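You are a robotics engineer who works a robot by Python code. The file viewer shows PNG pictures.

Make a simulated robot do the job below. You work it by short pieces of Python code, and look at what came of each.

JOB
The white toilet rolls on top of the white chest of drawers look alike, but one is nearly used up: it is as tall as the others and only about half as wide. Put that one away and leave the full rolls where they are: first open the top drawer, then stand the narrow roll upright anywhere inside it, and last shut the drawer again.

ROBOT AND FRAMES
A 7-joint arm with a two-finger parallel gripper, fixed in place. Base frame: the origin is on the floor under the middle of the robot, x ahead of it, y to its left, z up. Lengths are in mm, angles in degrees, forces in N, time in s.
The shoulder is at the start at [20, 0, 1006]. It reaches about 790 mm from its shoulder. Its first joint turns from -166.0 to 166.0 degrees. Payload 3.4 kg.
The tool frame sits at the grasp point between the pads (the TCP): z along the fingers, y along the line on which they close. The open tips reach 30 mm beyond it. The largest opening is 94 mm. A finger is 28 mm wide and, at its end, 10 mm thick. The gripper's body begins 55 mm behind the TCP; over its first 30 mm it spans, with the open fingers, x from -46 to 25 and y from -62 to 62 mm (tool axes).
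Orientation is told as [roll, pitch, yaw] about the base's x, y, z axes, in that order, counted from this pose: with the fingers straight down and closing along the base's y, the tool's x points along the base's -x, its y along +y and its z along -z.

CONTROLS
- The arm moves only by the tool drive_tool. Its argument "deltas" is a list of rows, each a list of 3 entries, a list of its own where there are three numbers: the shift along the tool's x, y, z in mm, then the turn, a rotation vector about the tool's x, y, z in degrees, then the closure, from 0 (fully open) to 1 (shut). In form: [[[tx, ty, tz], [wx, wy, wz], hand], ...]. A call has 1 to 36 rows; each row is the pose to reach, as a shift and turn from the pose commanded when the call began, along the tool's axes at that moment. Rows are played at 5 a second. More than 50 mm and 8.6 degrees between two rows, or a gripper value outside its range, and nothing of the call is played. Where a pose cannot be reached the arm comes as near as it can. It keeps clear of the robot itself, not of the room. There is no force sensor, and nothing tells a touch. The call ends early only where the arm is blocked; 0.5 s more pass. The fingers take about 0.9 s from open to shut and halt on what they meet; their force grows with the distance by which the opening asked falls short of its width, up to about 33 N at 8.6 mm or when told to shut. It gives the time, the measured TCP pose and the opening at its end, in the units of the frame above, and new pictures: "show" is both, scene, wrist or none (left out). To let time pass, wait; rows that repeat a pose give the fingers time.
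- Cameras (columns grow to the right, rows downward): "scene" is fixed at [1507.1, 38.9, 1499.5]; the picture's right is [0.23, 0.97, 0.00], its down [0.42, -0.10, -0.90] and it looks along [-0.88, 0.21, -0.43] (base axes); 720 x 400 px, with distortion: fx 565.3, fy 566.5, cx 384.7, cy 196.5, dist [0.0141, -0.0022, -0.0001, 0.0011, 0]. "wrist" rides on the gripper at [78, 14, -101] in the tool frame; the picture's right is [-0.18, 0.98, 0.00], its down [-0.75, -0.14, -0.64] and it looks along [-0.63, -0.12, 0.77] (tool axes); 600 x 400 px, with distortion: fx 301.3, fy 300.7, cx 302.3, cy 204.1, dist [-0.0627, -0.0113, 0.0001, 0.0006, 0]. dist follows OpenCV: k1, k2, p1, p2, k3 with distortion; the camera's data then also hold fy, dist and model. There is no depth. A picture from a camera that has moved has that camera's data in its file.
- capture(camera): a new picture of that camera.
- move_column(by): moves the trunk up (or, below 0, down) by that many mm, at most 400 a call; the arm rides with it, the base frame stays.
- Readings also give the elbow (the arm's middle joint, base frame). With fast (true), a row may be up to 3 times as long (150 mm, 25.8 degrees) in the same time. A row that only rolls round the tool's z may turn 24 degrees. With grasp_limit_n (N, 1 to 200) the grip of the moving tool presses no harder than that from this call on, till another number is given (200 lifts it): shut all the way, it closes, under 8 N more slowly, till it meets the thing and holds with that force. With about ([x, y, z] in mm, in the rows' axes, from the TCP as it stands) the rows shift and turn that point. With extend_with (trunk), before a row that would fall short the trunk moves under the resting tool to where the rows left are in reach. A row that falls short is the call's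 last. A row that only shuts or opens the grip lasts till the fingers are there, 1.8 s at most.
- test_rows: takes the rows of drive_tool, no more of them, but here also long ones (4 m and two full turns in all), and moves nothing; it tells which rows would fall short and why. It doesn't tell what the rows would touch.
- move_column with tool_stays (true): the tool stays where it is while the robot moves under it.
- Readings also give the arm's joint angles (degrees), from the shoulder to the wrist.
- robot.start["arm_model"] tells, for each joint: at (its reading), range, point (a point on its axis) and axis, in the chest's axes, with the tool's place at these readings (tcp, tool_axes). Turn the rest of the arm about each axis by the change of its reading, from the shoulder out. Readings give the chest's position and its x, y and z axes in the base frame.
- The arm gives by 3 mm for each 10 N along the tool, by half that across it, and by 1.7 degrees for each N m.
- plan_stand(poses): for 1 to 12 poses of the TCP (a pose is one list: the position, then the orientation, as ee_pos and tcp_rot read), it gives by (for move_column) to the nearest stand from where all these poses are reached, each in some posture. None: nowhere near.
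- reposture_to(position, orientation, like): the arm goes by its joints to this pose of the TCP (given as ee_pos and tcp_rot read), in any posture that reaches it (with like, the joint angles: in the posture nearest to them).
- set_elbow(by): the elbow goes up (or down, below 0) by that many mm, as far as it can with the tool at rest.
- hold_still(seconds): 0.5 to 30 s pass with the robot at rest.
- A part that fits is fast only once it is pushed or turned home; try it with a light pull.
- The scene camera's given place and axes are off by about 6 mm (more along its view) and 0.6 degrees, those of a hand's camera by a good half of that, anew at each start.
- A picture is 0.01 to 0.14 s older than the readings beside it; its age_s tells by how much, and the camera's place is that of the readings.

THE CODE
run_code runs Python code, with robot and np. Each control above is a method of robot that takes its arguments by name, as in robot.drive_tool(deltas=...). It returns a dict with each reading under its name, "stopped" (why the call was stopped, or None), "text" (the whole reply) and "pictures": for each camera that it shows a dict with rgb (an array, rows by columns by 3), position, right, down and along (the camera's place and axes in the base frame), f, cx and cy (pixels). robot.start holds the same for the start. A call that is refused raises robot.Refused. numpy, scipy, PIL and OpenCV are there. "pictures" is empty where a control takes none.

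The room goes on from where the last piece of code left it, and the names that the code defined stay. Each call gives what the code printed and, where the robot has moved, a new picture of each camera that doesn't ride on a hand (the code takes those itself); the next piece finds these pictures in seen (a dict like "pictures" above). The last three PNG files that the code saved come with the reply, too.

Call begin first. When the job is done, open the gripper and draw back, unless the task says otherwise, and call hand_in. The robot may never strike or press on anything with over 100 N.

Request:
begin()

```text
The code runs in /workdir/runs/start0.
time: 0.0
ee_pos: [379.3, 56.8, 1055.2]
tcp_rot: [-0.1, 0.1, 0.0]
finger_gap: 94.1
joint angles: [-6.8, 13.4, 3.0, 95.4, 2.1, 71.2, 7.7]
elbow: [127.3, 17.1, 1309.7]
trunk travel left (down, up): [-125.0, 261.0]
chest position: [1.1, 0.9, 1005.6]
chest axes: [[1.0, 0.0004, -0.0012], [-0.0004, 1.0, -0.0009], [0.0012, 0.0009, 1.0]]
at 0 s; pictures: scene
```

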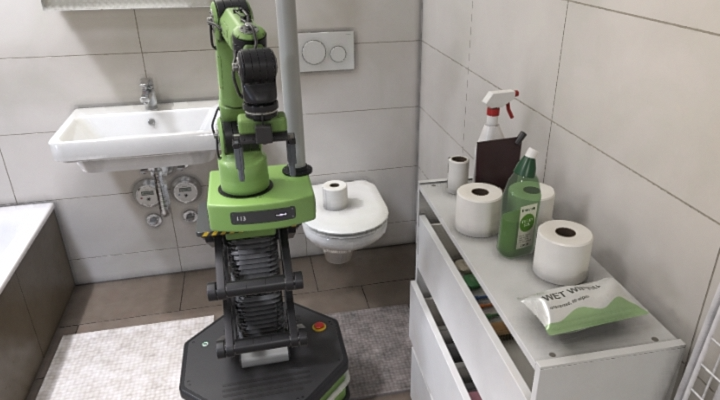

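```python
import numpy as np, cv2
from PIL import Image
print({k:v for k,v in robot.start.items() if k!='pictures'})
for k,v in robot.start['pictures'].items(): print(k,{a:b for a,b in v.items() if a!='rgb'})
s=robot.capture(camera='scene')['pictures']['scene']
w=robot.capture(camera='wrist')['pictures']['wrist']
print({a:b for a,b in w.items() if a!='rgb'})
Image.fromarray(s['rgb']).resize((1800,1000),Image.LANCZOS).save('s.png')
Image.fromarray(s['rgb'][60:400,380:720]).resize((1360,1360),Image.LANCZOS).save('s2.png')
Image.fromarray(w['rgb']).resize((1200,800),Image.LANCZOS).save('w.png')
```

```text
{'stopped': None, 'text': 'time: 0.0\nee_pos: [379.3, 56.8, 1055.2]\ntcp_rot: [-0.1, 0.1, 0.0]\nfinger_gap: 94.1\njoint angles: [-6.8, 13.4, 3.0, 95.4, 2.1, 71.2, 7.7]\nelbow: [127.3, 17.1, 1309.7]\ntrunk travel left (down, up): [-125.0, 261.0]\nchest position: [1.1, 0.9, 1005.6]\nchest axes: [[1.0, 0.0004, -0.0012], [-0.0004, 1.0, -0.0009], [0.0012, 0.0009, 1.0]]', 'time': 0.0, 'ee_pos': [379.3, 56.8, 1055.2], 'tcp_rot': [-0.1, 0.1, 0.0], 'finger_gap': 94.1, 'joint angles': [-6.8, 13.4, 3.0, 95.4, 2.1, 71.2, 7.7], 'elbow': [127.3, 17.1, 1309.7], 'trunk travel left (down, up)': [-125.0, 261.0], 'chest position': [1.1, 0.9, 1005.6], 'chest axes': [[1.0, 0.0004, -0.0012], [-0.0004, 1.0, -0.0009], [0.0012, 0.0009, 1.0]], 'arm_model': {'at': [-6.83, 13.43, 2.96, 95.4, 2.13, 71.18, 7.68], 'range': [[-164.0, 164.0], [-84.0, 118.0], [-147.0, 147.0], [2.0, 147.0], [-84.0, 84.0], [-115.0, 115.0], [-172.0, 172.0]], 'point': [[19.0, -0.8, -153.5], [18.8, -0.9, 0.8], [41.0, 1.7, 94.7], [125.7, 13.5, 306.1], [309.5, 45.3, 279.2], [376.9, 54.4, 256.1], [376.9, 54.4, 186.1]], 'axis': [[0.0012, 0.0009, -1.0], [-0.1189, 0.9929, 0.0008], [0.2294, 0.0267, 0.973], [-0.1687, 0.9856, 0.0127],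 [-0.3186, -0.0423, -0.947], [-0.1339, 0.991, 0.0008], [0.0012, 0.0009, -1.0]], 'slides': [False, False, False, False, False, False, False], 'tcp': [377.1, 54.6, 51.1], 'tool_axes': [[-1.0, -0.0004, -0.0012], [-0.0004, 1.0, 0.0009], [0.0012, 0.0009, -1.0]]}}
scene {'position': array([1507.1,   38.9, 1499.5]), 'right': array([0.2292, 0.9734, 0.    ]), 'down': array([ 0.4191, -0.0987, -0.9026]), 'along': array([-0.8786,  0.2068, -0.4305]), 'f': 565.3, 'cx': 384.7, 'cy': 196.5, 'fy': 566.5, 'dist': array([ 0.0141, -0.0022, -0.0001,  0.0011,  0.    ]), 'model': 'radial', 'age_s': 0.022}
wrist {'position': array([ 301.8,   71.4, 1154.9]), 'right': array([ 1.842e-01,  9.828e-01, -9.000e-04]), 'down': array([ 0.7547, -0.1408,  0.6408]), 'along': array([ 0.6298, -0.1187, -0.7676]), 'f': 301.3, 'cx': 302.3, 'cy': 204.1, 'fy': 300.7, 'dist': array([-0.0627, -0.0113,  0.0001,  0.0006,  0.    ]), 'model': 'radial', 'age_s': 0.044}
{'position': array([ 301.8,   71.4, 1154.9]), 'right': array([ 1.842e-01,  9.828e-01, -9.000e-04]), 'down': array([ 0.7547, -0.1408,  0.6408]), 'along': array([ 0.6298, -0.1187, -0.7676]), 'f': 301.3, 'cx': 302.3, 'cy': 204.1, 'fy': 300.7, 'dist': array([-0.0627, -0.0113,  0.0001,  0.0006,  0.    ]), 'model': 'radial', 'age_s': 0.044}
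at 0 s; pictures: s.png, s2.png, w.png
```

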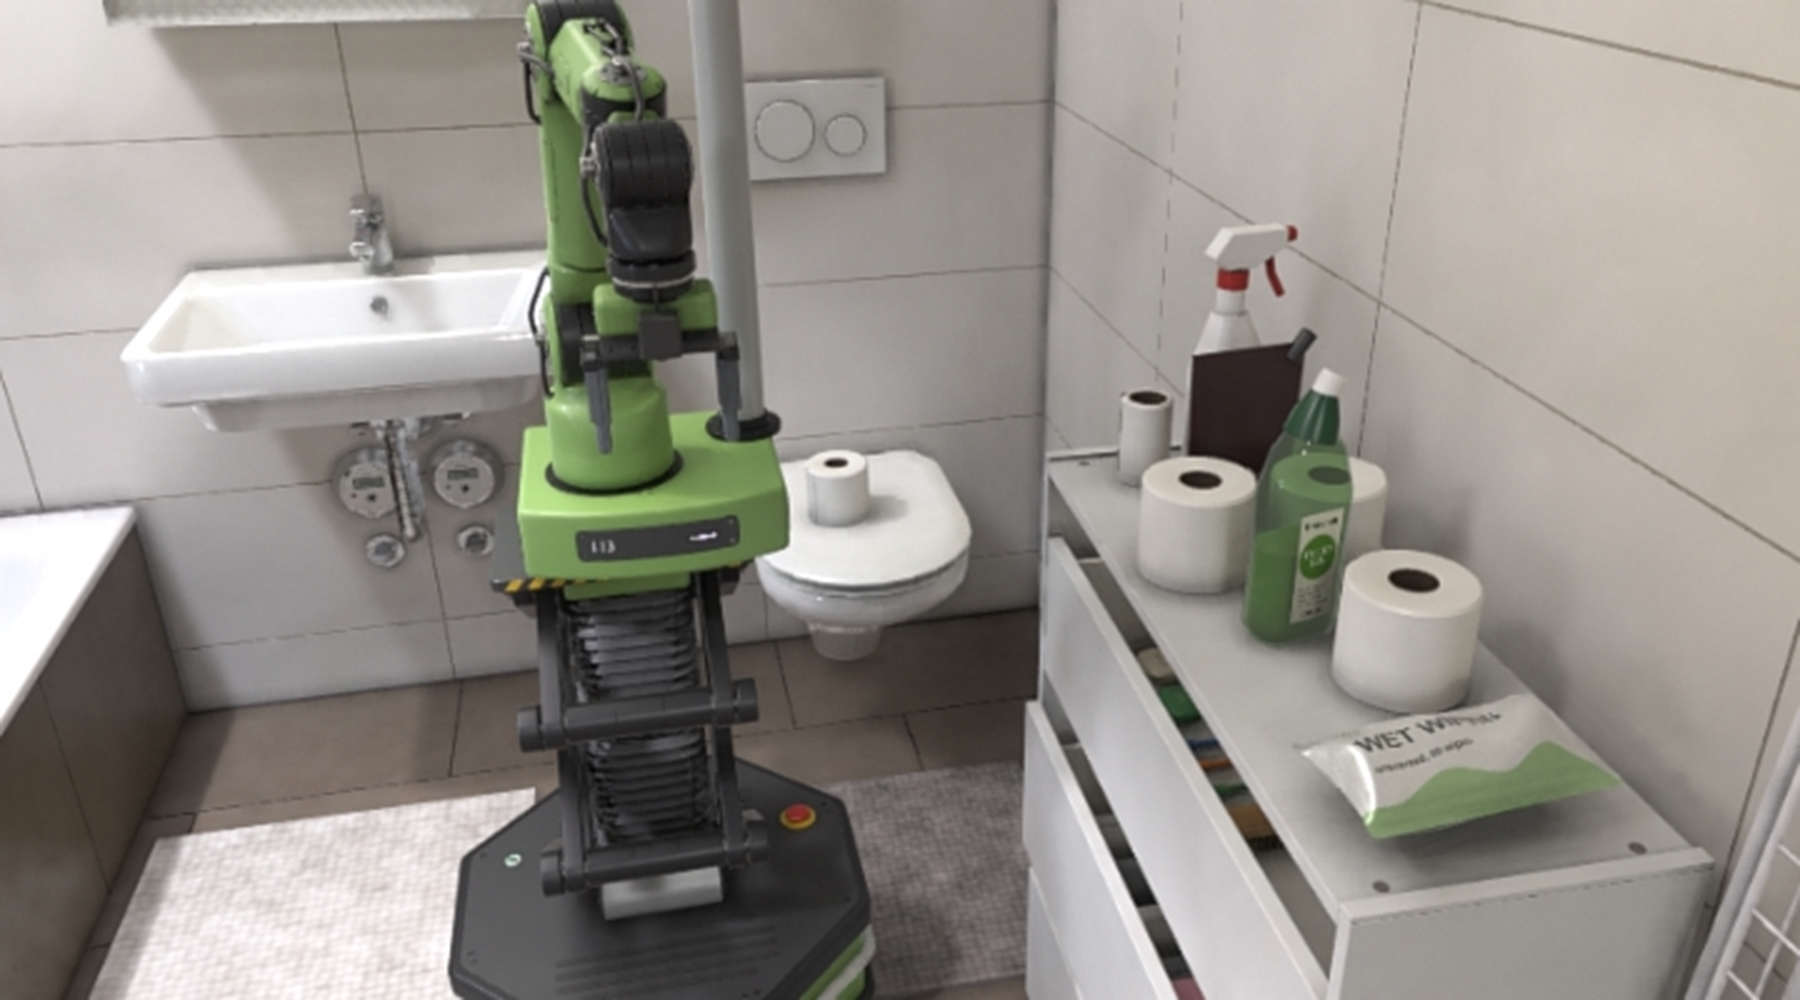

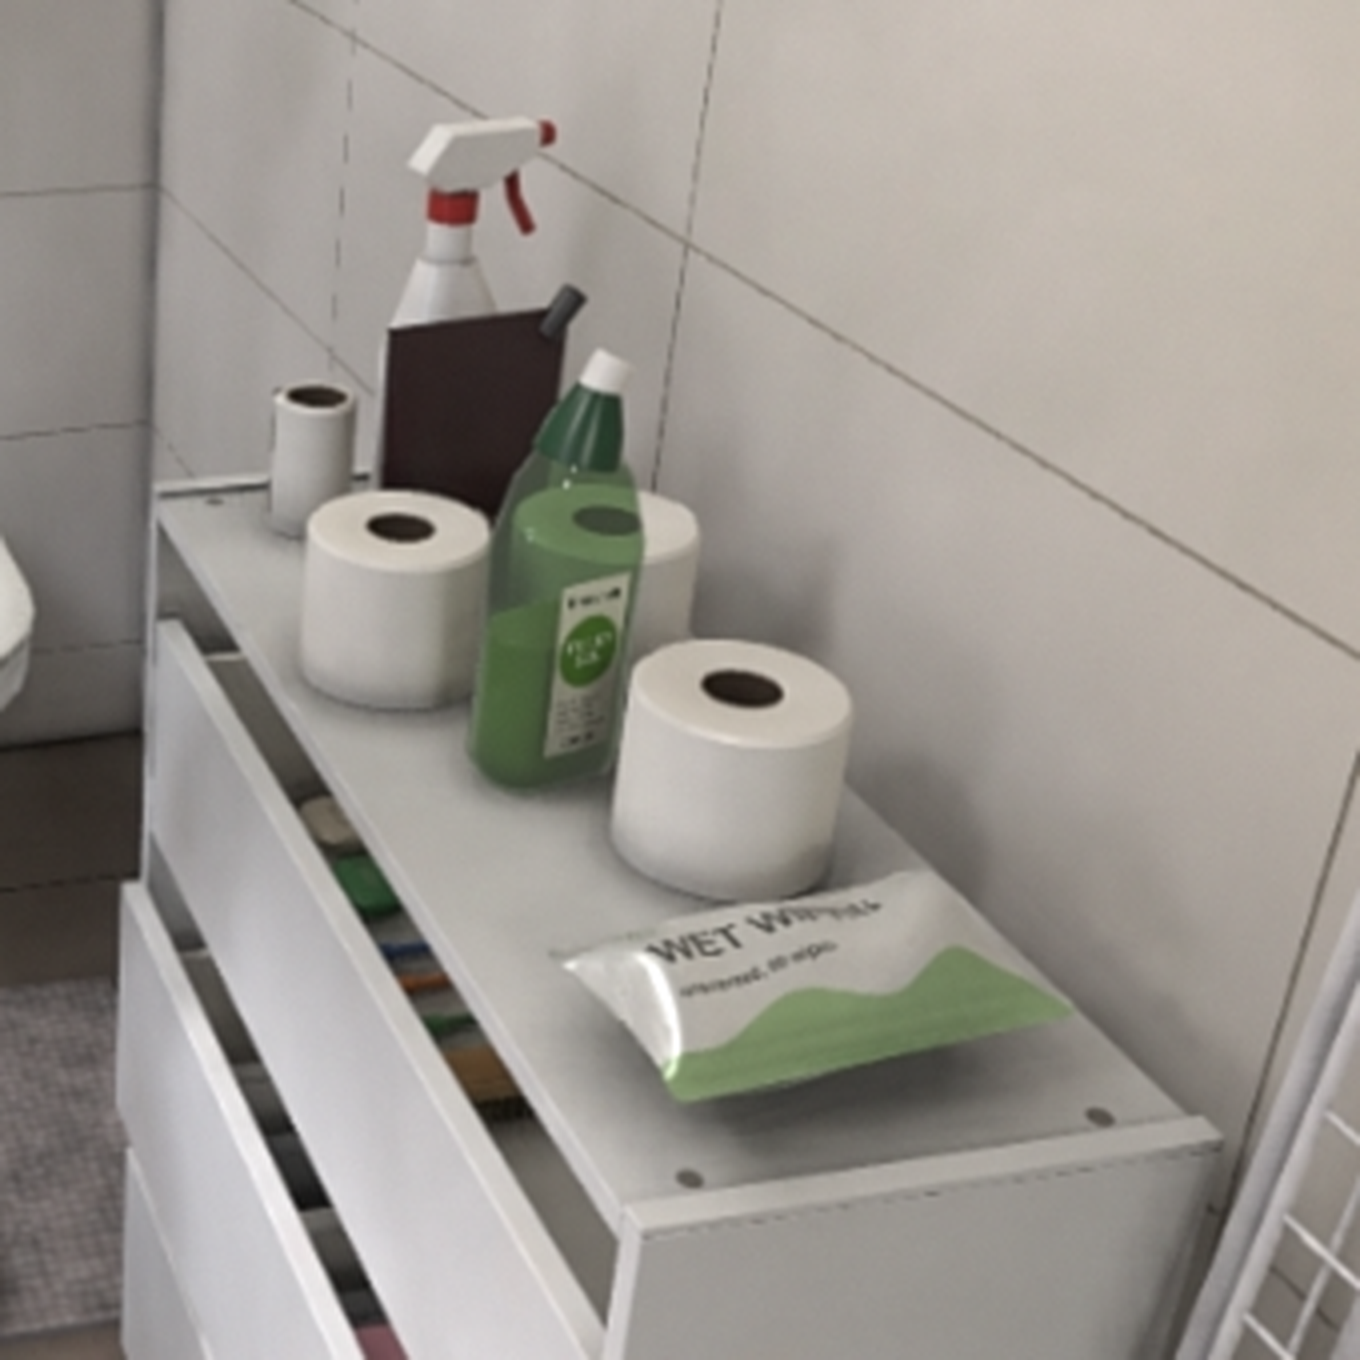

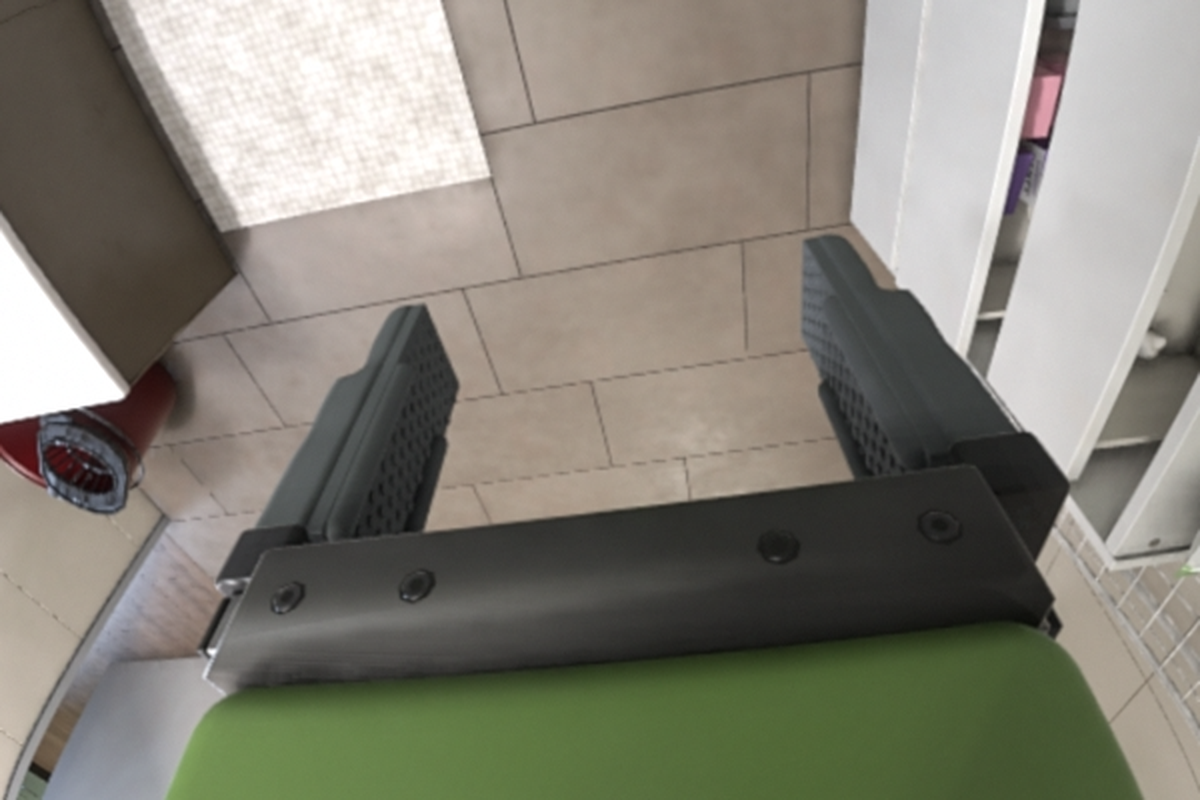

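```python
from scipy.spatial.transform import Rotation as Rot
def Kmat(c): return np.array([[c['f'],0,c['cx']],[0,c['fy'],c['cy']],[0,0,1.]])
def axes(c):
    M=np.array([c['right'],c['down'],c['along']]).T
    u,_,vt=np.linalg.svd(M); return u@vt
def ray(c,u,v):
    p=cv2.undistortPointsIter(np.array([[[u,v]]],float),Kmat(c),np.array(c['dist'],float),None,None,(3,100,1e-9))[0,0]
    d=axes(c)@np.array([p[0],p[1],1.]); return np.array(c['position'],float),d/np.linalg.norm(d)
def proj(c,P):
    P=np.atleast_2d(np.array(P,float)); q=(P-c['position'])@axes(c)
    return cv2.projectPoints(q,np.zeros(3),np.zeros(3),Kmat(c),np.array(c['dist'],float))[0][:,0]
def tri(obs):
    A=np.zeros((3,3));b=np.zeros(3);rs=[]
    for c,u,v in obs:
        o,d=ray(c,u,v);M=np.eye(3)-np.outer(d,d);A+=M;b+=M@o;rs.append((o,M))
    P=np.linalg.solve(A,b)
    return P.round(1),[round(float(np.linalg.norm(M@(P-o))),1) for o,M in rs]
def onplane(c,u,v,val,ax=2):
    o,d=ray(c,u,v);return (o+d*(val-o[ax])/d[ax]).round(1)
s0,w0=s,w
def S2(x,y): return (380+(x+.5)/4-.5,60+(y+.5)/4-.5)
print('corner',tri([(s0,*S2(625,1215)),(w0,555,283)]))
print('front top corner',tri([(s0,*S2(590,1365)),(w0,535,240)]))
print('floor corner',onplane(w0,425,111,0))
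for z in (780,800,820):
  print(z,[onplane(s0,*S2(*p),z) for p in [(625,1215),(1222,1138),(157,485),(312,530),(400,670),(725,840)]])
```

```text
corner (array([843.6, 458. , 836.4]), [2.0, 2.0])
front top corner (array([827.8, 463.7, 738. ]), [5.1, 5.1])
floor corner [859.3 467.7   0. ]
780 [array([789. , 491.1, 780. ]), array([804.4, 791.8, 780. ]), array([-47.2, 514.9, 780. ]), array([ 59.4, 604.7, 780. ]), array([279.9, 586.5, 780. ]), array([515.8, 692.5, 780. ])]
800 [array([808.9, 478.6, 800. ]), array([823.9, 770.8, 800. ]), array([ -4. , 501.7, 800. ]), array([ 99.6, 589. , 800. ]), array([314. , 571.3, 800. ]), array([543.3, 674.3, 800. ])]
820 [array([828.9, 466. , 820. ]), array([843.4, 749.9, 820. ]), array([ 39.2, 488.5, 820. ]), array([139.9, 573.2, 820. ]), array([348.1, 556.1, 820. ]), array([570.9, 656.1, 820. ])]
at 0 s; pictures: none, as the robot has not moved
```

```python
R0=np.diag([-1.,1,-1])
def RR(rpy): return Rot.from_euler('xyz',rpy,degrees=True).as_matrix()@R0
def toRPY(R): return Rot.from_matrix(R@R0.T).as_euler('xyz',degrees=True)
class St: pass
st=St(); st.p=np.array(robot.start['ee_pos'],float); st.R=RR(robot.start['tcp_rot']); st.g=0.; st.last=robot.start
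def brief(r):
    print('t',r['time'],'pos',r['ee_pos'],'rot',r['tcp_rot'],'gap',r['finger_gap'],'q',r['joint angles'],'elbow',r['elbow'],'trunk',r['trunk travel left (down, up)'],'stopped',r['stopped'])
def mkrows(wps,step=30,ang=6,p0=None,Rs=None,g0=None):
    p0=st.p if p0 is None else p0; Rs=st.R if Rs is None else Rs
    rows=[];p=p0.copy();R=Rs.copy();g=st.g if g0 is None else g0
    for (p1,R1,g1) in wps:
        p1=p if p1 is None else np.array(p1,float); R1=R if R1 is None else R1; g1=g if g1 is None else g1
        rv=Rot.from_matrix(R.T@R1).as_rotvec()
        n=max(1,int(np.ceil(max(np.linalg.norm(p1-p)/step,np.degrees(np.linalg.norm(rv))/ang))))
        for i in range(1,n+1):
            pi=p+(p1-p)*i/n; Ri=R@Rot.from_rotvec(rv*i/n).as_matrix()
            rows.append((pi,Ri,g1))
        p,R,g=p1,R1,g1
    return rows
def todeltas(rows,p0=None,Rs=None):
    p0=st.p if p0 is None else p0; Rs=st.R if Rs is None else Rs
    return [[(Rs.T@(p-p0)).tolist(),np.degrees(Rot.from_matrix(Rs.T@R).as_rotvec()).tolist(),float(g)] for p,R,g in rows]
def sync(r):
    st.p=np.array(r['ee_pos'],float); st.R=RR(r['tcp_rot']); st.last=r
def path(wps,step=30,ang=6,**kw):
    rows=mkrows(wps,step,ang)
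    for i in range(0,len(rows),36):
        ch=rows[i:i+36]
        r=robot.drive_tool(deltas=todeltas(ch),**kw)
        st.p,st.R,st.g=ch[-1]; st.last=r
        if r['stopped']:
            print(r['text']); sync(r); break
    brief(r)
    e=np.array(r['ee_pos'])-st.p; print('  err',e.round(1),'ang',np.degrees(Rot.from_matrix(RR(r['tcp_rot'])@st.R.T).as_rotvec()).round(1))
    return r
def go(p=None,R=None,g=None,**kw): return path([(p,R,g)],**kw)
def test(wps):
    rows=mkrows(wps,1e9,170)
    r=robot.test_rows(deltas=todeltas(rows)); print(r['text']); return r
def cap(cam='wrist',name=None,k=2):
    c=robot.capture(camera=cam)['pictures'][cam]
    if name: 
        h,w_=c['rgb'].shape[:2]; Image.fromarray(c['rgb']).resize((w_*k,h*k),Image.LANCZOS).save(name)
    return c
def crop(c,x0,y0,x1,y1,k,name,gamma=1):
    im=c['rgb'][y0:y1,x0:x1]
    if gamma!=1: im=(255*(im/255.)**gamma).astype(np.uint8)
    Image.fromarray(im).resize(((x1-x0)*k,(y1-y0)*k),Image.LANCZOS).save(name)
def U(x,y,k=2,x0=0,y0=0): return (x0+(x+.5)/k-.5,y0+(y+.5)/k-.5)
test([([450,250,1120],RR([0,0,90]),0)])
```

```text
would fall short: row 1 (row 1: joint 6 at its end (1 is at the shoulder); short by 6.0 mm and 3.0 degrees; the last pose is in reach with the trunk moved by 150.0 mm; with extend_with the robot looks for a place from which the rows are in reach)
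at 0 s; pictures: scene
```

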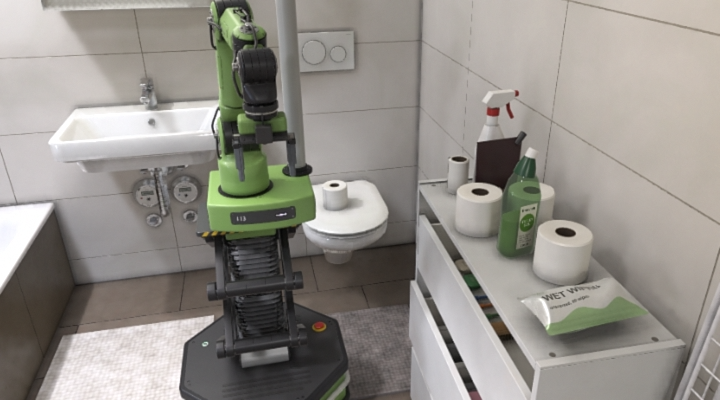

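```python
r=test([([400,280,1070],RR([0,-20,90]),0)])
if 'would fall short' not in r['text']:
    go([400,280,1070],RR([0,-20,90]))
    w1=cap('wrist','w.png')
```

```text
every row is in reach
t 3.7 pos [399.0, 280.4, 1070.1] rot [0.0, -19.9, 90.0] gap 94.1 q [-15.3, 28.6, 15.1, 73.0, -27.8, 67.3, -35.2] elbow [194.8, 57.6, 1269.9] trunk [-125.0, 261.0] stopped None
  err [-1.   0.4  0.1] ang [-0.1  0.  -0. ]
at 4 s; pictures: scene, w.png
```

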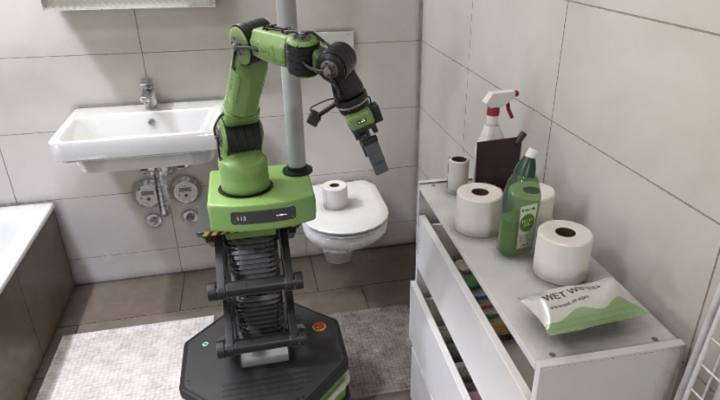

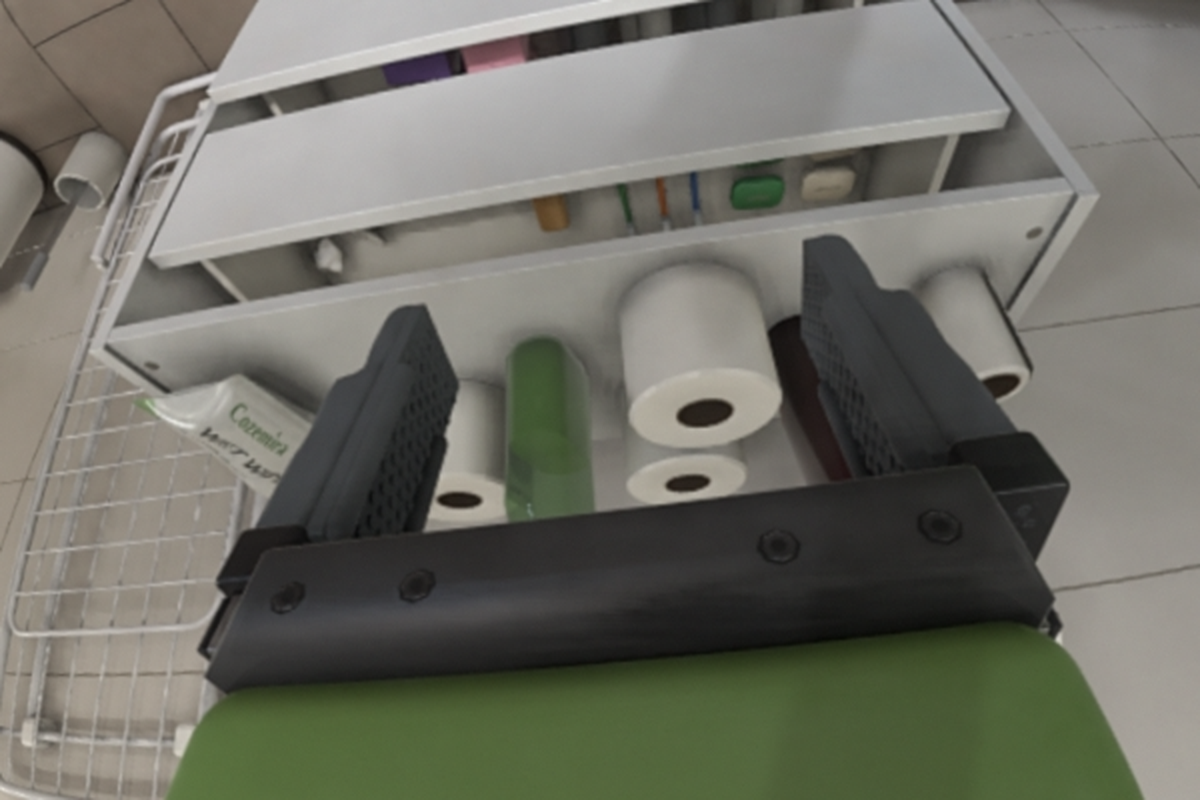

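```python
for n,a,b in [('screw near',(689,1179),(152,365)),('screw far',(214,501),(1035,233)),('roll A',(400,527),(704,412)),('roll B',(606,520),(688,483)),('roll C',(742,688),(459,499)),('narrow',(317,396),(998,386)),('front far outer',(160,622),(1010,110)),('front far inner',(181,620),(1003,127)),('top far corner',(157,484),(1098,195)),('top near corner',(640,1237),(90,350))]:
    print(n,tri([(s0,*S2(*a)),(w1,*U(*b))]))
print('screw near w0-w1',tri([(w0,*U(1155,542)),(w1,*U(152,365))]))
print('front near outer w0-w1',tri([(w0,*U(1068,478)),(w1,*U(150,258))]))
crop(w1,400,0,600,220,5,'a.png');crop(w1,20,20,220,220,5,'b.png')
```

```text
screw near (array([820.7, 502.7, 829.6]), [4.5, 4.5])
screw far (array([121.1, 507.2, 844. ]), [3.0, 3.0])
roll A (array([369. , 540. , 931.8]), [1.9, 1.9])
roll B (array([387.1, 663.9, 931.3]), [1.8, 1.8])
roll C (array([588.4, 641.2, 928.4]), [2.0, 2.0])
narrow (array([161.8, 562.6, 932.6]), [1.3, 1.3])
front far outer (array([108.2, 475.6, 746. ]), [4.4, 4.4])
front far inner (array([108.1, 491.3, 745.6]), [4.2, 4.2])
top far corner (array([ 93.1, 473.4, 848.3]), [2.9, 2.9])
top near corner (array([850.2, 465.4, 832. ]), [6.0, 6.0])
screw near w0-w1 (array([858.6, 532.8, 807.7]), [2.5, 2.5])
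front near outer w0-w1 (array([851.5, 486.5, 716.9]), [0.8, 0.8])
at 4 s; pictures: a.png, b.png
```

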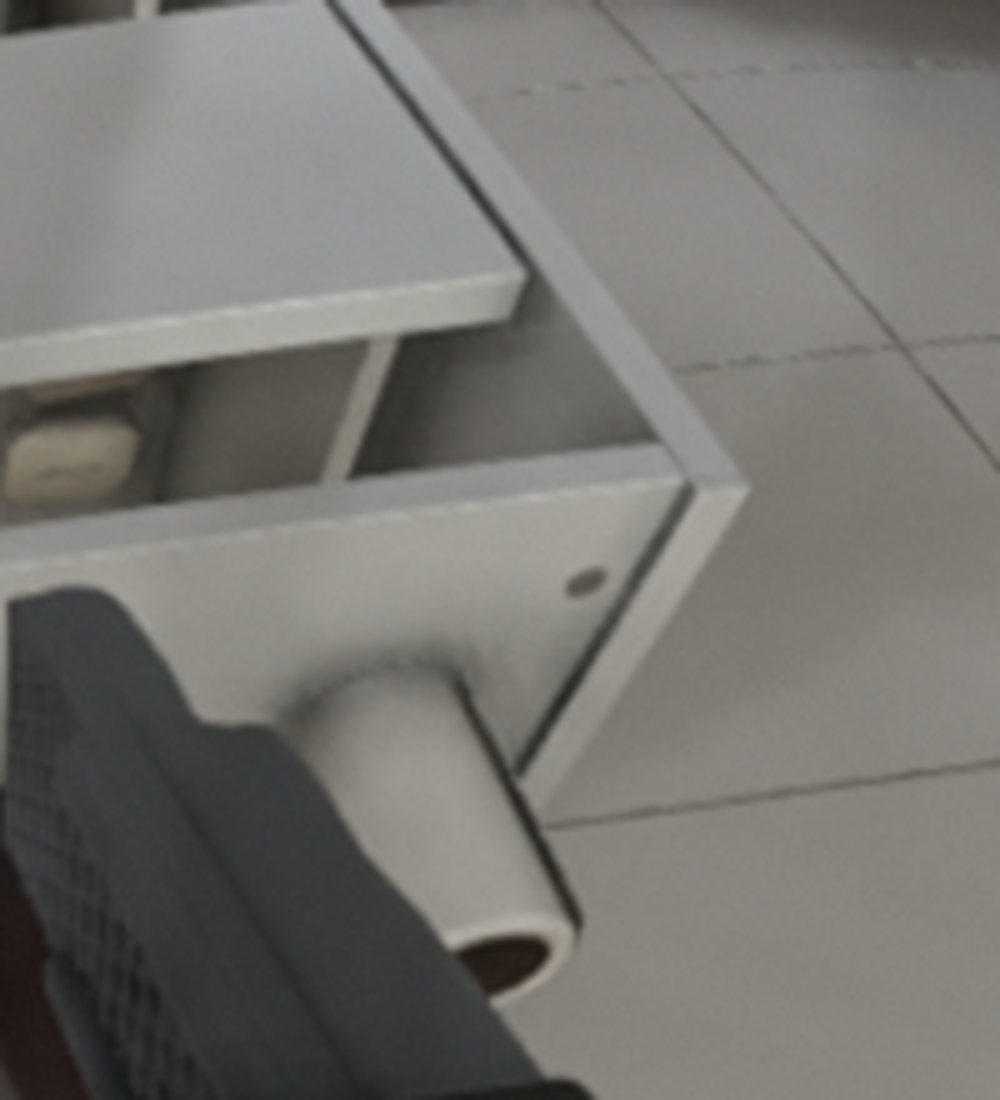

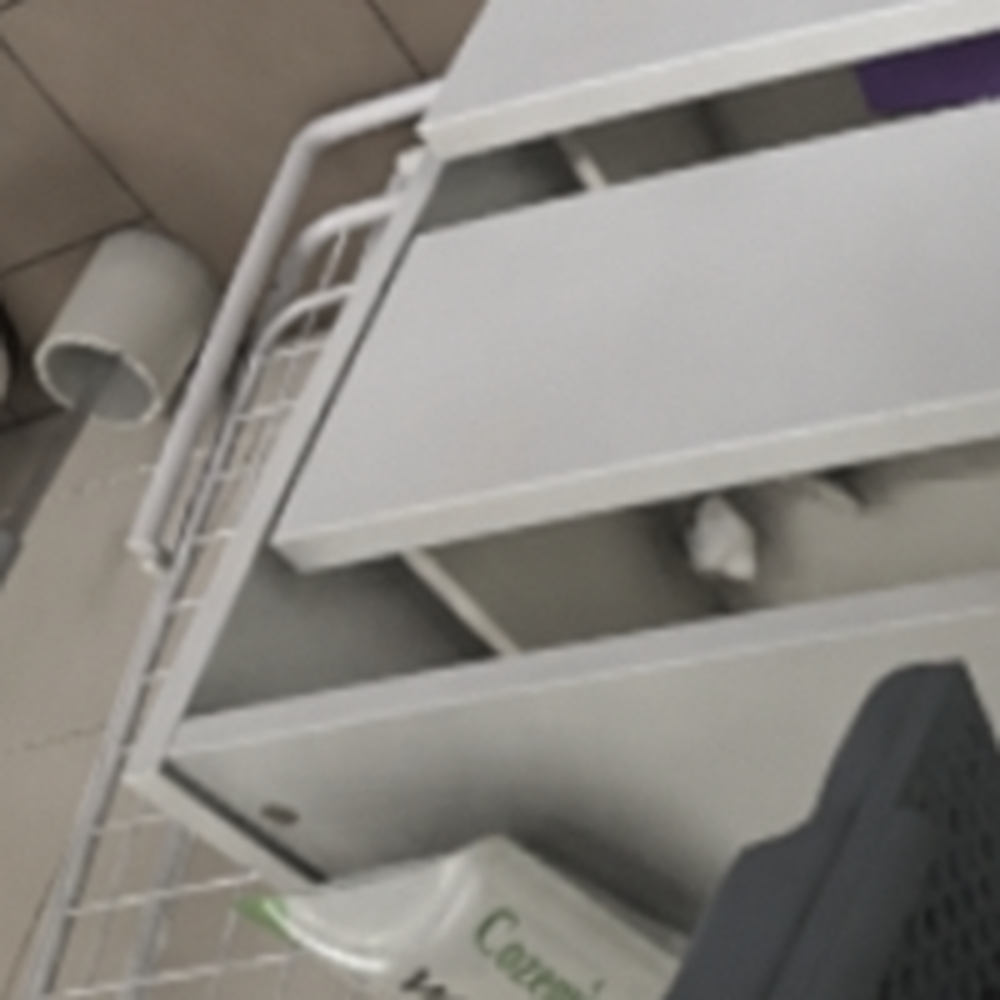

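```python
wps=[([470,280,900],RR([0,-40,90]),0)]
r=test(wps)
if 'would fall short' not in r['text']:
    path(wps); w2=cap('wrist','w2.png')
```

```text
every row is in reach
t 6.2 pos [469.9, 280.1, 900.4] rot [-0.3, -39.9, 90.3] gap 94.1 q [-6.5, 49.6, 11.3, 83.1, -36.2, 31.7, -53.3] elbow [285.8, 35.7, 1189.1] trunk [-125.0, 261.0] stopped None
  err [-0.1  0.1  0.4] ang [-0.1 -0.2  0.1]
at 6 s; pictures: scene, w2.png
```

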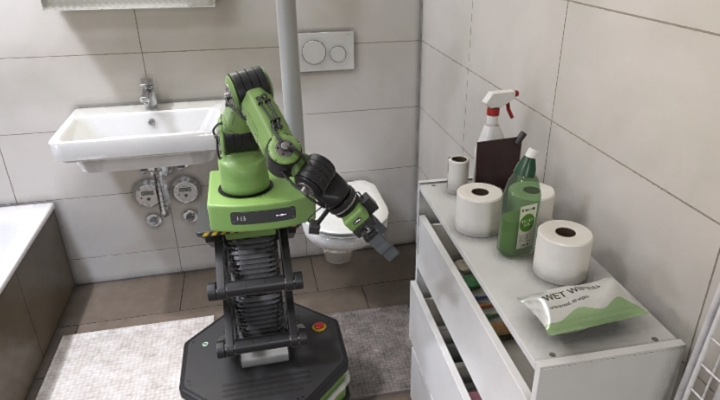

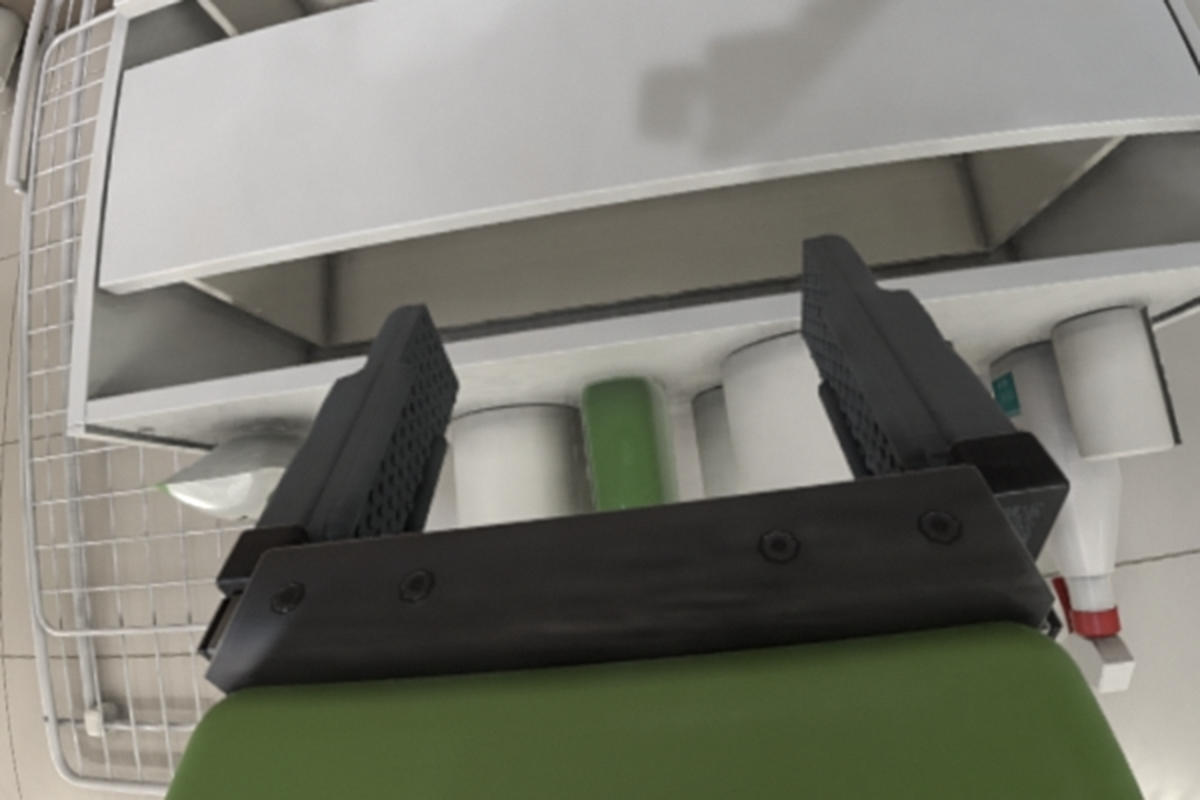

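```python
wps=[([260,400,1030],RR([0,-25,100]),0)]
r=test(wps)
if 'would fall short' not in r['text']:
    path(wps); w3=cap('wrist','w3.png')
```

```text
every row is in reach
t 8.8 pos [257.1, 399.3, 1030.4] rot [0.1, -25.3, 99.9] gap 94.1 q [-34.9, 23.4, 18.3, 92.2, -17.4, 47.1, -34.5] elbow [145.0, 99.9, 1288.5] trunk [-125.0, 261.0] stopped None
  err [-2.9 -0.7  0.4] ang [ 0.3  0.1 -0.1]
at 9 s; pictures: scene, w3.png
```

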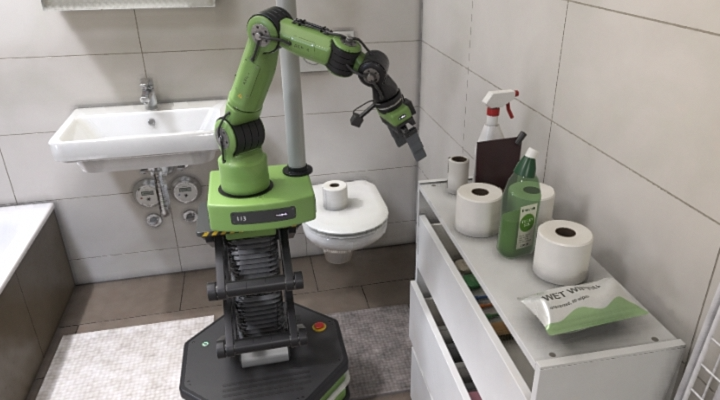

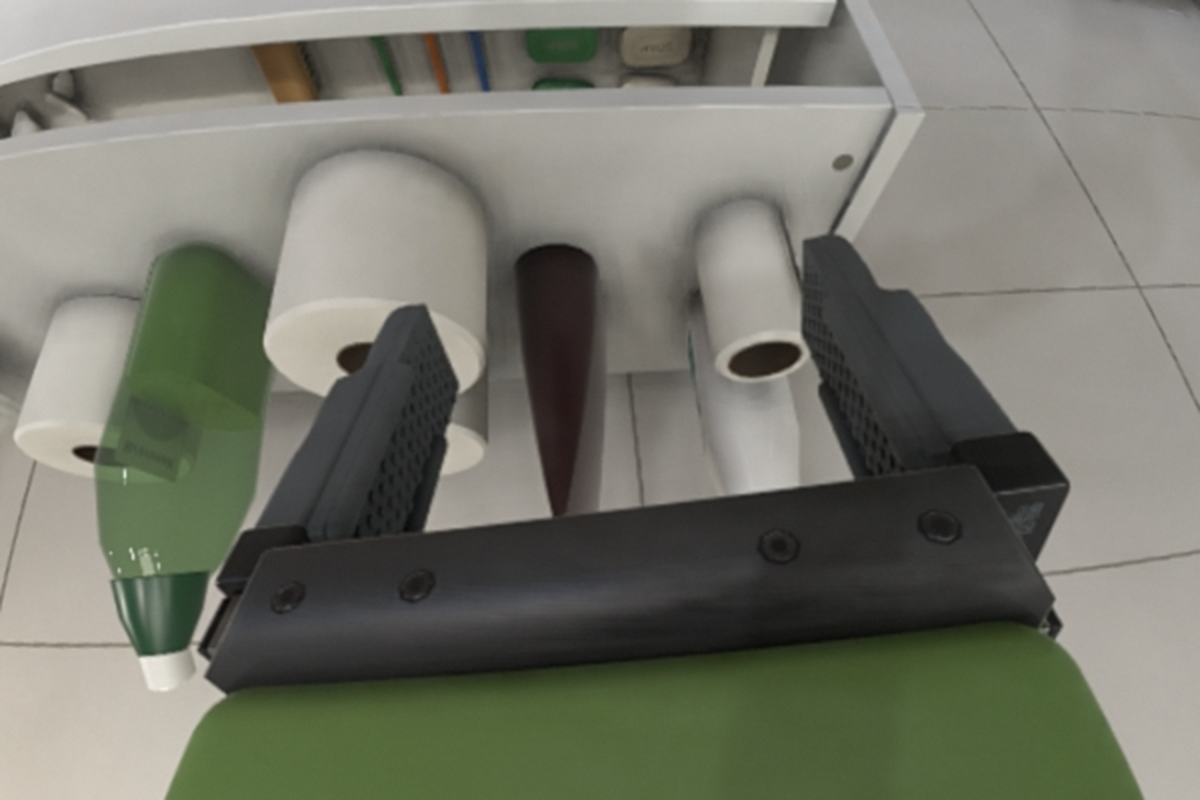

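```python
from scipy.optimize import least_squares
A_=lambda x,y:U(x,y,5,400,0); B_=lambda x,y:U(x,y,5,20,20)
F={
'screw far':[(s0,*S2(214,501)),(w1,*A_(586,582)),(w3,*U(843,162))],
'screw near':[(s0,*S2(689,1179)),(w0,*U(1155,542)),(w1,*B_(281,814)),(w2,*U(147,430))],
'narrow':[(s0,*S2(317,396)),(w3,*U(763,360)),(w1,*A_(492,966))],
'top far':[(w1,*A_(748,489)),(w3,*U(923,113)),(s0,*S2(156,484))],
'top near':[(w1,*B_(127,778)),(w2,*U(66,435)),(s0,*S2(640,1237))],
'df far in':[(w1,*A_(510,318)),(w3,*U(828,25)),(s0,*S2(181,620))],
'df far out':[(w1,*A_(526,274)),(s0,*S2(160,622))],
'df near out':[(w1,*B_(272,543)),(w2,*U(100,286)),(w0,*U(1068,478))],
'df near in':[(w1,*B_(302,572)),(w2,*U(118,293))],
'df near bot':[(w1,*B_(415,236)),(w2,*U(123,70))],
'panel far top':[(w1,*A_(686,478)),(w3,*U(892,104))],
'panel far bot':[(w1,*A_(658,442)),(w3,*U(884,88))],
'panel near bot':[(w1,*B_(182,720)),(w2,*U(87,402))],
'roll A':[(s0,*S2(400,527)),(w1,*U(704,412))],
'roll B':[(s0,*S2(606,520)),(w1,*U(688,483))],
'roll C':[(s0,*S2(742,688)),(w1,*U(459,499))],
'wipe corner':[(s0,*S2(680,1102)),(w1,*B_(235,905)),(w2,*U(157,487))],
'd2 near out':[(w1,*B_(418,130)),(w2,*U(113,4))],
}
cal=np.zeros(12)
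def corr(c,x=None):
    x=cal if x is None else x
    o=0 if c['rgb'].shape[1]==720 else 6
    M=axes(c); M2=M@Rot.from_rotvec(np.radians(x[o:o+3])).as_matrix()
    d=dict(c); d['position']=c['position']+M@x[o+3:o+6]; d['right'],d['down'],d['along']=M2.T
    return d
def BA(F,verbose=True):
    names=list(F); P0=np.array([tri(F[n])[0] for n in names])
    sig=np.array([.4,.4,.4,4,4,8,.25,.25,.25,2.2,2.2,3])
    def res(x):
        out=[x[:12]/sig]; cc={}
        for i,n in enumerate(names):
            for c,u,v in F[n]:
                if id(c) not in cc: cc[id(c)]=corr(c,x[:12])
                out.append((proj(cc[id(c)],x[12+3*i:15+3*i])[0]-[u,v])/0.7)
        return np.concatenate(out)
    r=least_squares(res,np.r_[np.zeros(12),P0.ravel()],loss='soft_l1')
    rr=r.fun[12:].reshape(-1,2)*.7;k=0;PP={}
    for i,n in enumerate(names):
        m=len(F[n]);PP[n]=r.x[12+3*i:15+3*i]
        if verbose: print(n,PP[n].round(1),np.linalg.norm(rr[k:k+m],axis=1).round(1))
        k+=m
    print(r.x[:12].round(2)); return r.x[:12],PP
cal,PP=BA(F)
```

```text
screw far [108.2 521.6 833. ] [0.3 0.6 0.4]
screw near [825.4 507.  830.2] [0.6 1.1 0.2 0.4]
narrow [160.3 571.6 929.2] [0.4 0.8 2.4]
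top far [ 78.4 486.2 837.2] [0.5 0.3 0.2]
top near [855.1 469.5 834. ] [1.2 0.4 0.7]
df far in [ 96.3 503.4 733.5] [0.4 0.3 0.1]
df far out [ 97.4 487.2 734.2] [0. 0.]
df near out [837.6 474.  730.1] [0.3 0.2 1.2]
df near in [839.  489.9 729.4] [0.1 0.1]
df near bot [840.4 474.4 546.2] [0. 0.]
panel far top [ 94.8 484.3 832.4] [0.3 0.3]
panel far bot [ 88.8 491.8 809.6] [0.3 0.2]
panel near bot [838.7 470.3 813.9] [0. 0.]
roll A [369.1 548.9 928.4] [0.3 0.1]
roll B [387.5 672.9 929.3] [0.1 0.1]
roll C [592.  647.7 928.2] [0.5 0.4]
wipe corner [820.  500.9 871.1] [0.7 1.3 6. ]
d2 near out [842.7 455.3 493.8] [0.1 0.1]
[-0.11  0.15 -0.38  6.39 -1.12  4.1  -0.03  0.12 -0.01 -2.39 -0.78 -2.86]
at 9 s; pictures: none, as the robot has not moved
```

```python
C=corr
def triC(obs): return tri([(corr(c),u,v) for c,u,v in obs])
def onC(c,uv,val,ax=2): return onplane(corr(c),uv[0],uv[1],val,ax)
def plane2(c,a,b):
    o,d1=ray(corr(c),*a);_,d2=ray(corr(c),*b);n=np.cross(d1,d2);n/=np.linalg.norm(n);return n,n@o
def hit(c,uv,pl):
    o,d=ray(corr(c),*uv);n,k=pl;return (o+d*(k-n@o)/(n@d)).round(1)
pl=plane2(w1,B_(410,553),B_(508,652))
print('near side',hit(w2,U(190,280),pl),hit(w2,U(328,347),pl))
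pl=plane2(w1,A_(383,338),A_(335,480))
print('far side',hit(w2,U(1120,138),pl),hit(w2,U(990,252),pl))
print('soap green',triC([(w1,*U(757,192)),(s0,*S2(365,880))]),'soap beige',triC([(w1,*U(828,183)),(s0,*S2(328,818))]))
print('brush',triC([(w1,*U(553,229)),(w3,*U(292,100))]))
print('spray collar',triC([(w2,*U(1094,622)),(s0,*S2(452,207))]))
print('spray head back',triC([(w2,*U(1116,675)),(s0,*S2(415,165))]))
print('green cap',triC([(w3,*U(168,684)),(s0,*S2(610,358))]))
print('trunk',onC(s0,(315,195),850),onC(s0,(208,206),850),onC(s0,(297,171),850))
print('pouch base',onC(w3,U(557,245),832),onC(w3,U(516,265),832),onC(w3,U(598,265),832))
print('narrow',onC(w3,U(716,368),929),onC(w3,U(809,352),929),onC(w3,U(760,331),929),onC(w3,U(765,382),929),onC(w3,U(740,199),832))
yaw0=-1.0
def yin(x): return 503.4+(x-96.3)*(489.9-503.4)/(839-96.3)
Rh=RR([38,0,yaw0]); Cc=np.array([467,yin(467),731.5])
pin=Cc-39*Rh[:,1]; pre=pin-70*Rh[:,2]
print(pin,pre)
test([([420,330,950],RR([25,-10,45]),0),(pre+[0,-30,30],Rh,0),(pre,Rh,0),(pin,Rh,0),(pin+[0,-210,0],Rh,0)])
```

```text
near side [814.8 531.9 708.1] [818.  728.1 708.9]
far side [126.8 540.  716. ] [124.6 744.4 712.4]
soap green (array([276.9, 599.4, 628.9]), [19.9, 19.9]) soap beige (array([206. , 597.4, 635.7]), [19.6, 19.6])
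brush (array([489.3, 613.8, 635.5]), [6.0, 6.0])
spray collar (array([ 154.9,  661.1, 1053.8]), [0.4, 0.4])
spray head back (array([ 163.7,  628.6, 1086.5]), [0.7, 0.7])
green cap (array([ 486. ,  607.6, 1075. ]), [0.2, 0.2])
trunk [139.  180.7 850. ] [145.7 -93.3 850. ] [-34.7 148.9 850. ]
pouch base [271.9 581.  832. ] [299.9 598.1 832. ] [245.9 603.2 832. ]
narrow [186.4 578.5 929. ] [136.2 566.8 929. ] [170.1 541.7 929. ] [152.7 600.2 929. ] [161.3 548.7 832. ]
[466.46364533 465.9340763  707.48920246] [465.71151113 422.84433681 762.64995521]
every row is in reach
at 9 s; pictures: scene
```

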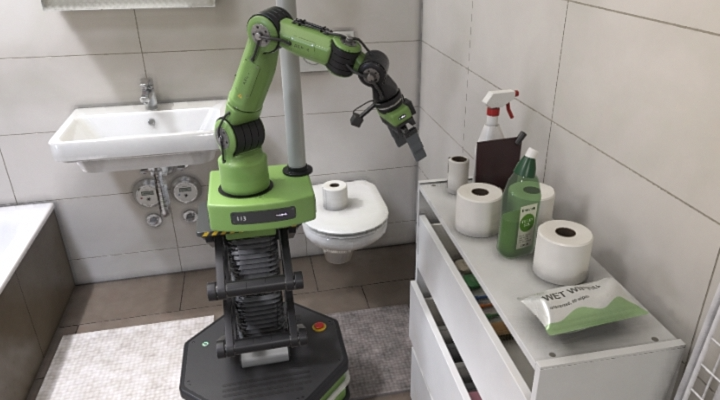

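```python
path([([420,310,950],RR([25,-10,45]),0),([466,330,820],Rh,0),(pre+[0,-25,0],Rh,0)])
w4=cap('wrist','w4.png'); s4=cap('scene'); crop(s4,340,150,560,370,5,'s4.png')
```

```text
t 13.5 pos [464.7, 396.8, 763.3] rot [37.8, 0.3, -0.8] gap 94.1 q [-16.3, 73.5, 29.8, 66.4, -7.0, 26.5, 26.2] elbow [320.9, 108.3, 1068.4] trunk [-125.0, 261.0] stopped None
  err [-1.  -1.   0.7] ang [-0.2  0.3  0.2]
at 13 s; pictures: scene, w4.png, s4.png
```

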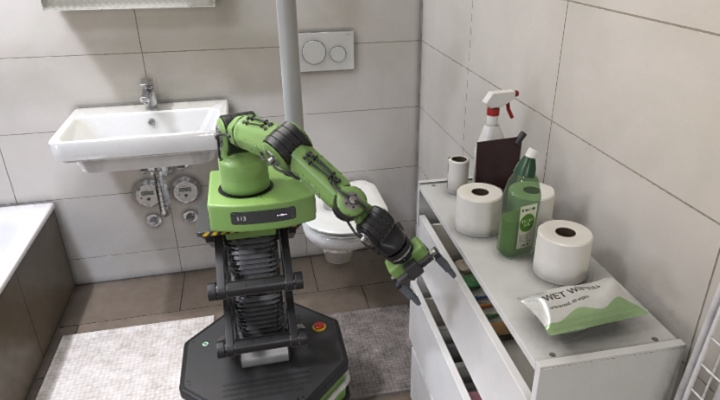

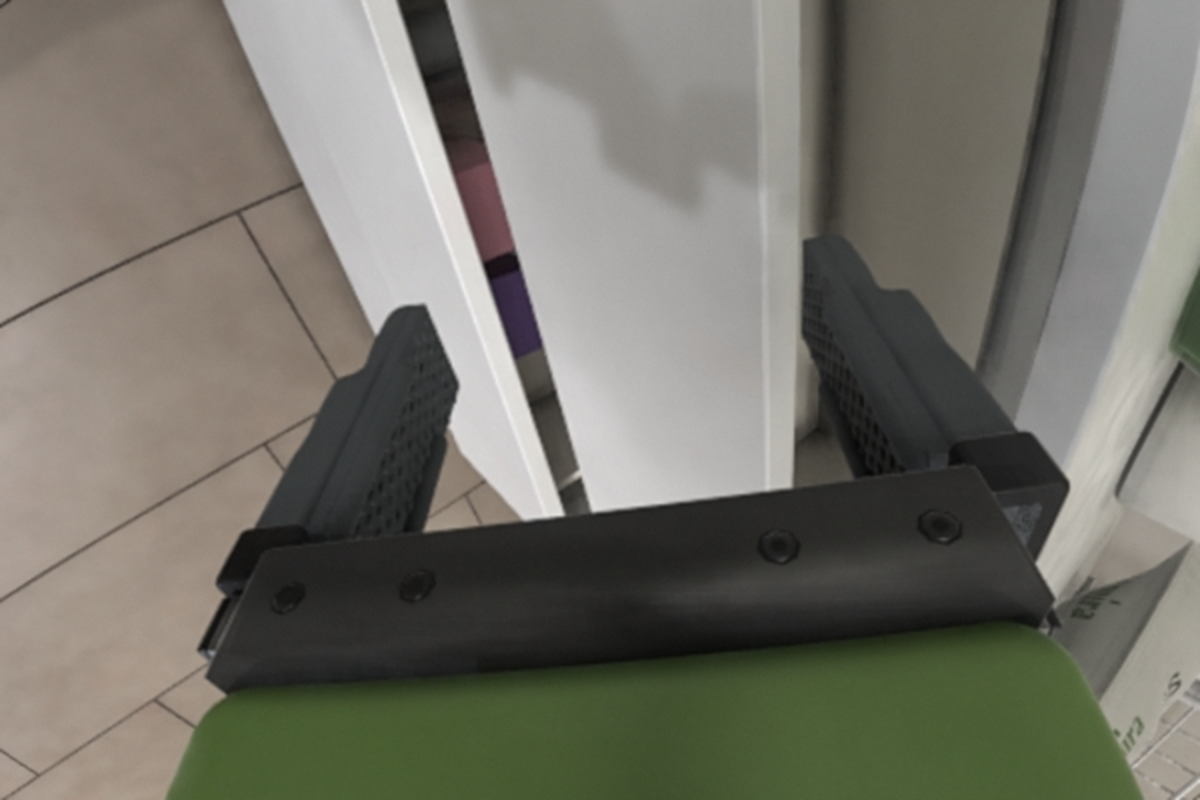

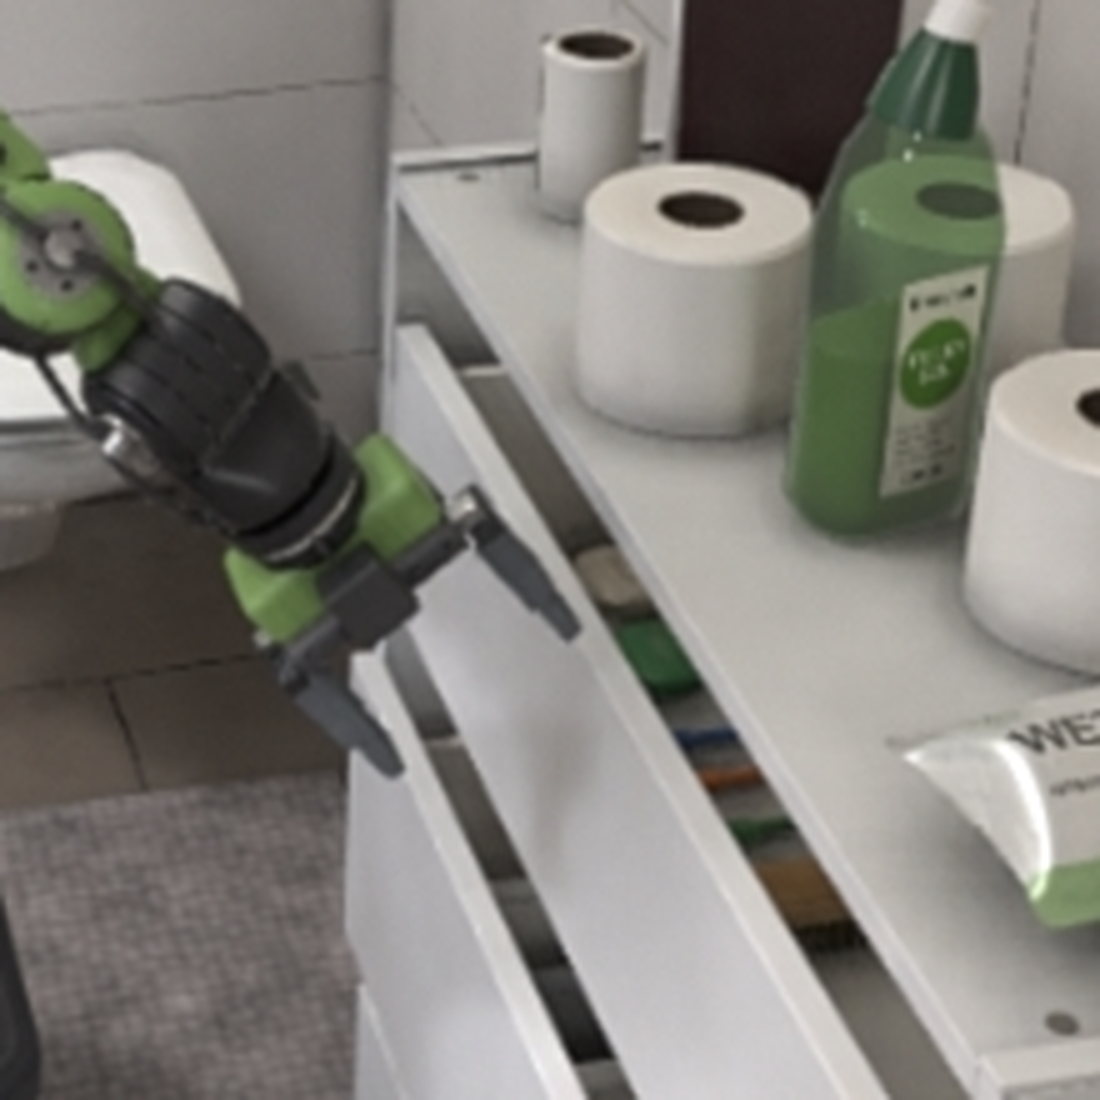

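```python
def overlay(c,segs,name,k=2):
    h,w_=c['rgb'].shape[:2]; im=np.array(Image.fromarray(c['rgb']).resize((w_*k,h*k),Image.LANCZOS)); cc=corr(c)
    for a,b in segs:
        P=np.linspace(np.array(a,float),np.array(b,float),40); q=(P-cc['position'])@axes(cc); ok=(q[:,2]>10)&(np.hypot(q[:,0],q[:,1])/np.abs(q[:,2])<1.5)
        if ok.any():
          for u,v in proj(cc,P[ok]): cv2.circle(im,(int(round((u+.5)*k-.5)),int(round((v+.5)*k-.5))),2,(255,0,0),-1)
    Image.fromarray(im).save(name)
segs=[(PP['df far in'],PP['df near in']),(PP['df far out'],PP['df near out']),([94.8,484.5,815],[838.7,470.3,814]),([94.8,484.5,832.4],[838.7,470.3,830.5])]
overlay(w4,segs,'o4.png')
go(pre+25*Rh[:,2],step=15)
w5=cap('wrist'); overlay(w5,segs,'o5.png')
```

```text
t 14.5 pos [465.4, 439.2, 744.8] rot [37.8, 0.3, -0.8] gap 94.1 q [-22.8, 80.2, 30.3, 52.8, -4.9, 31.0, 27.7] elbow [311.5, 139.5, 1028.7] trunk [-125.0, 261.0] stopped None
  err [-0.6  1.   1.9] ang [-0.2  0.3  0.2]
at 14 s; pictures: scene, o4.png, o5.png
```

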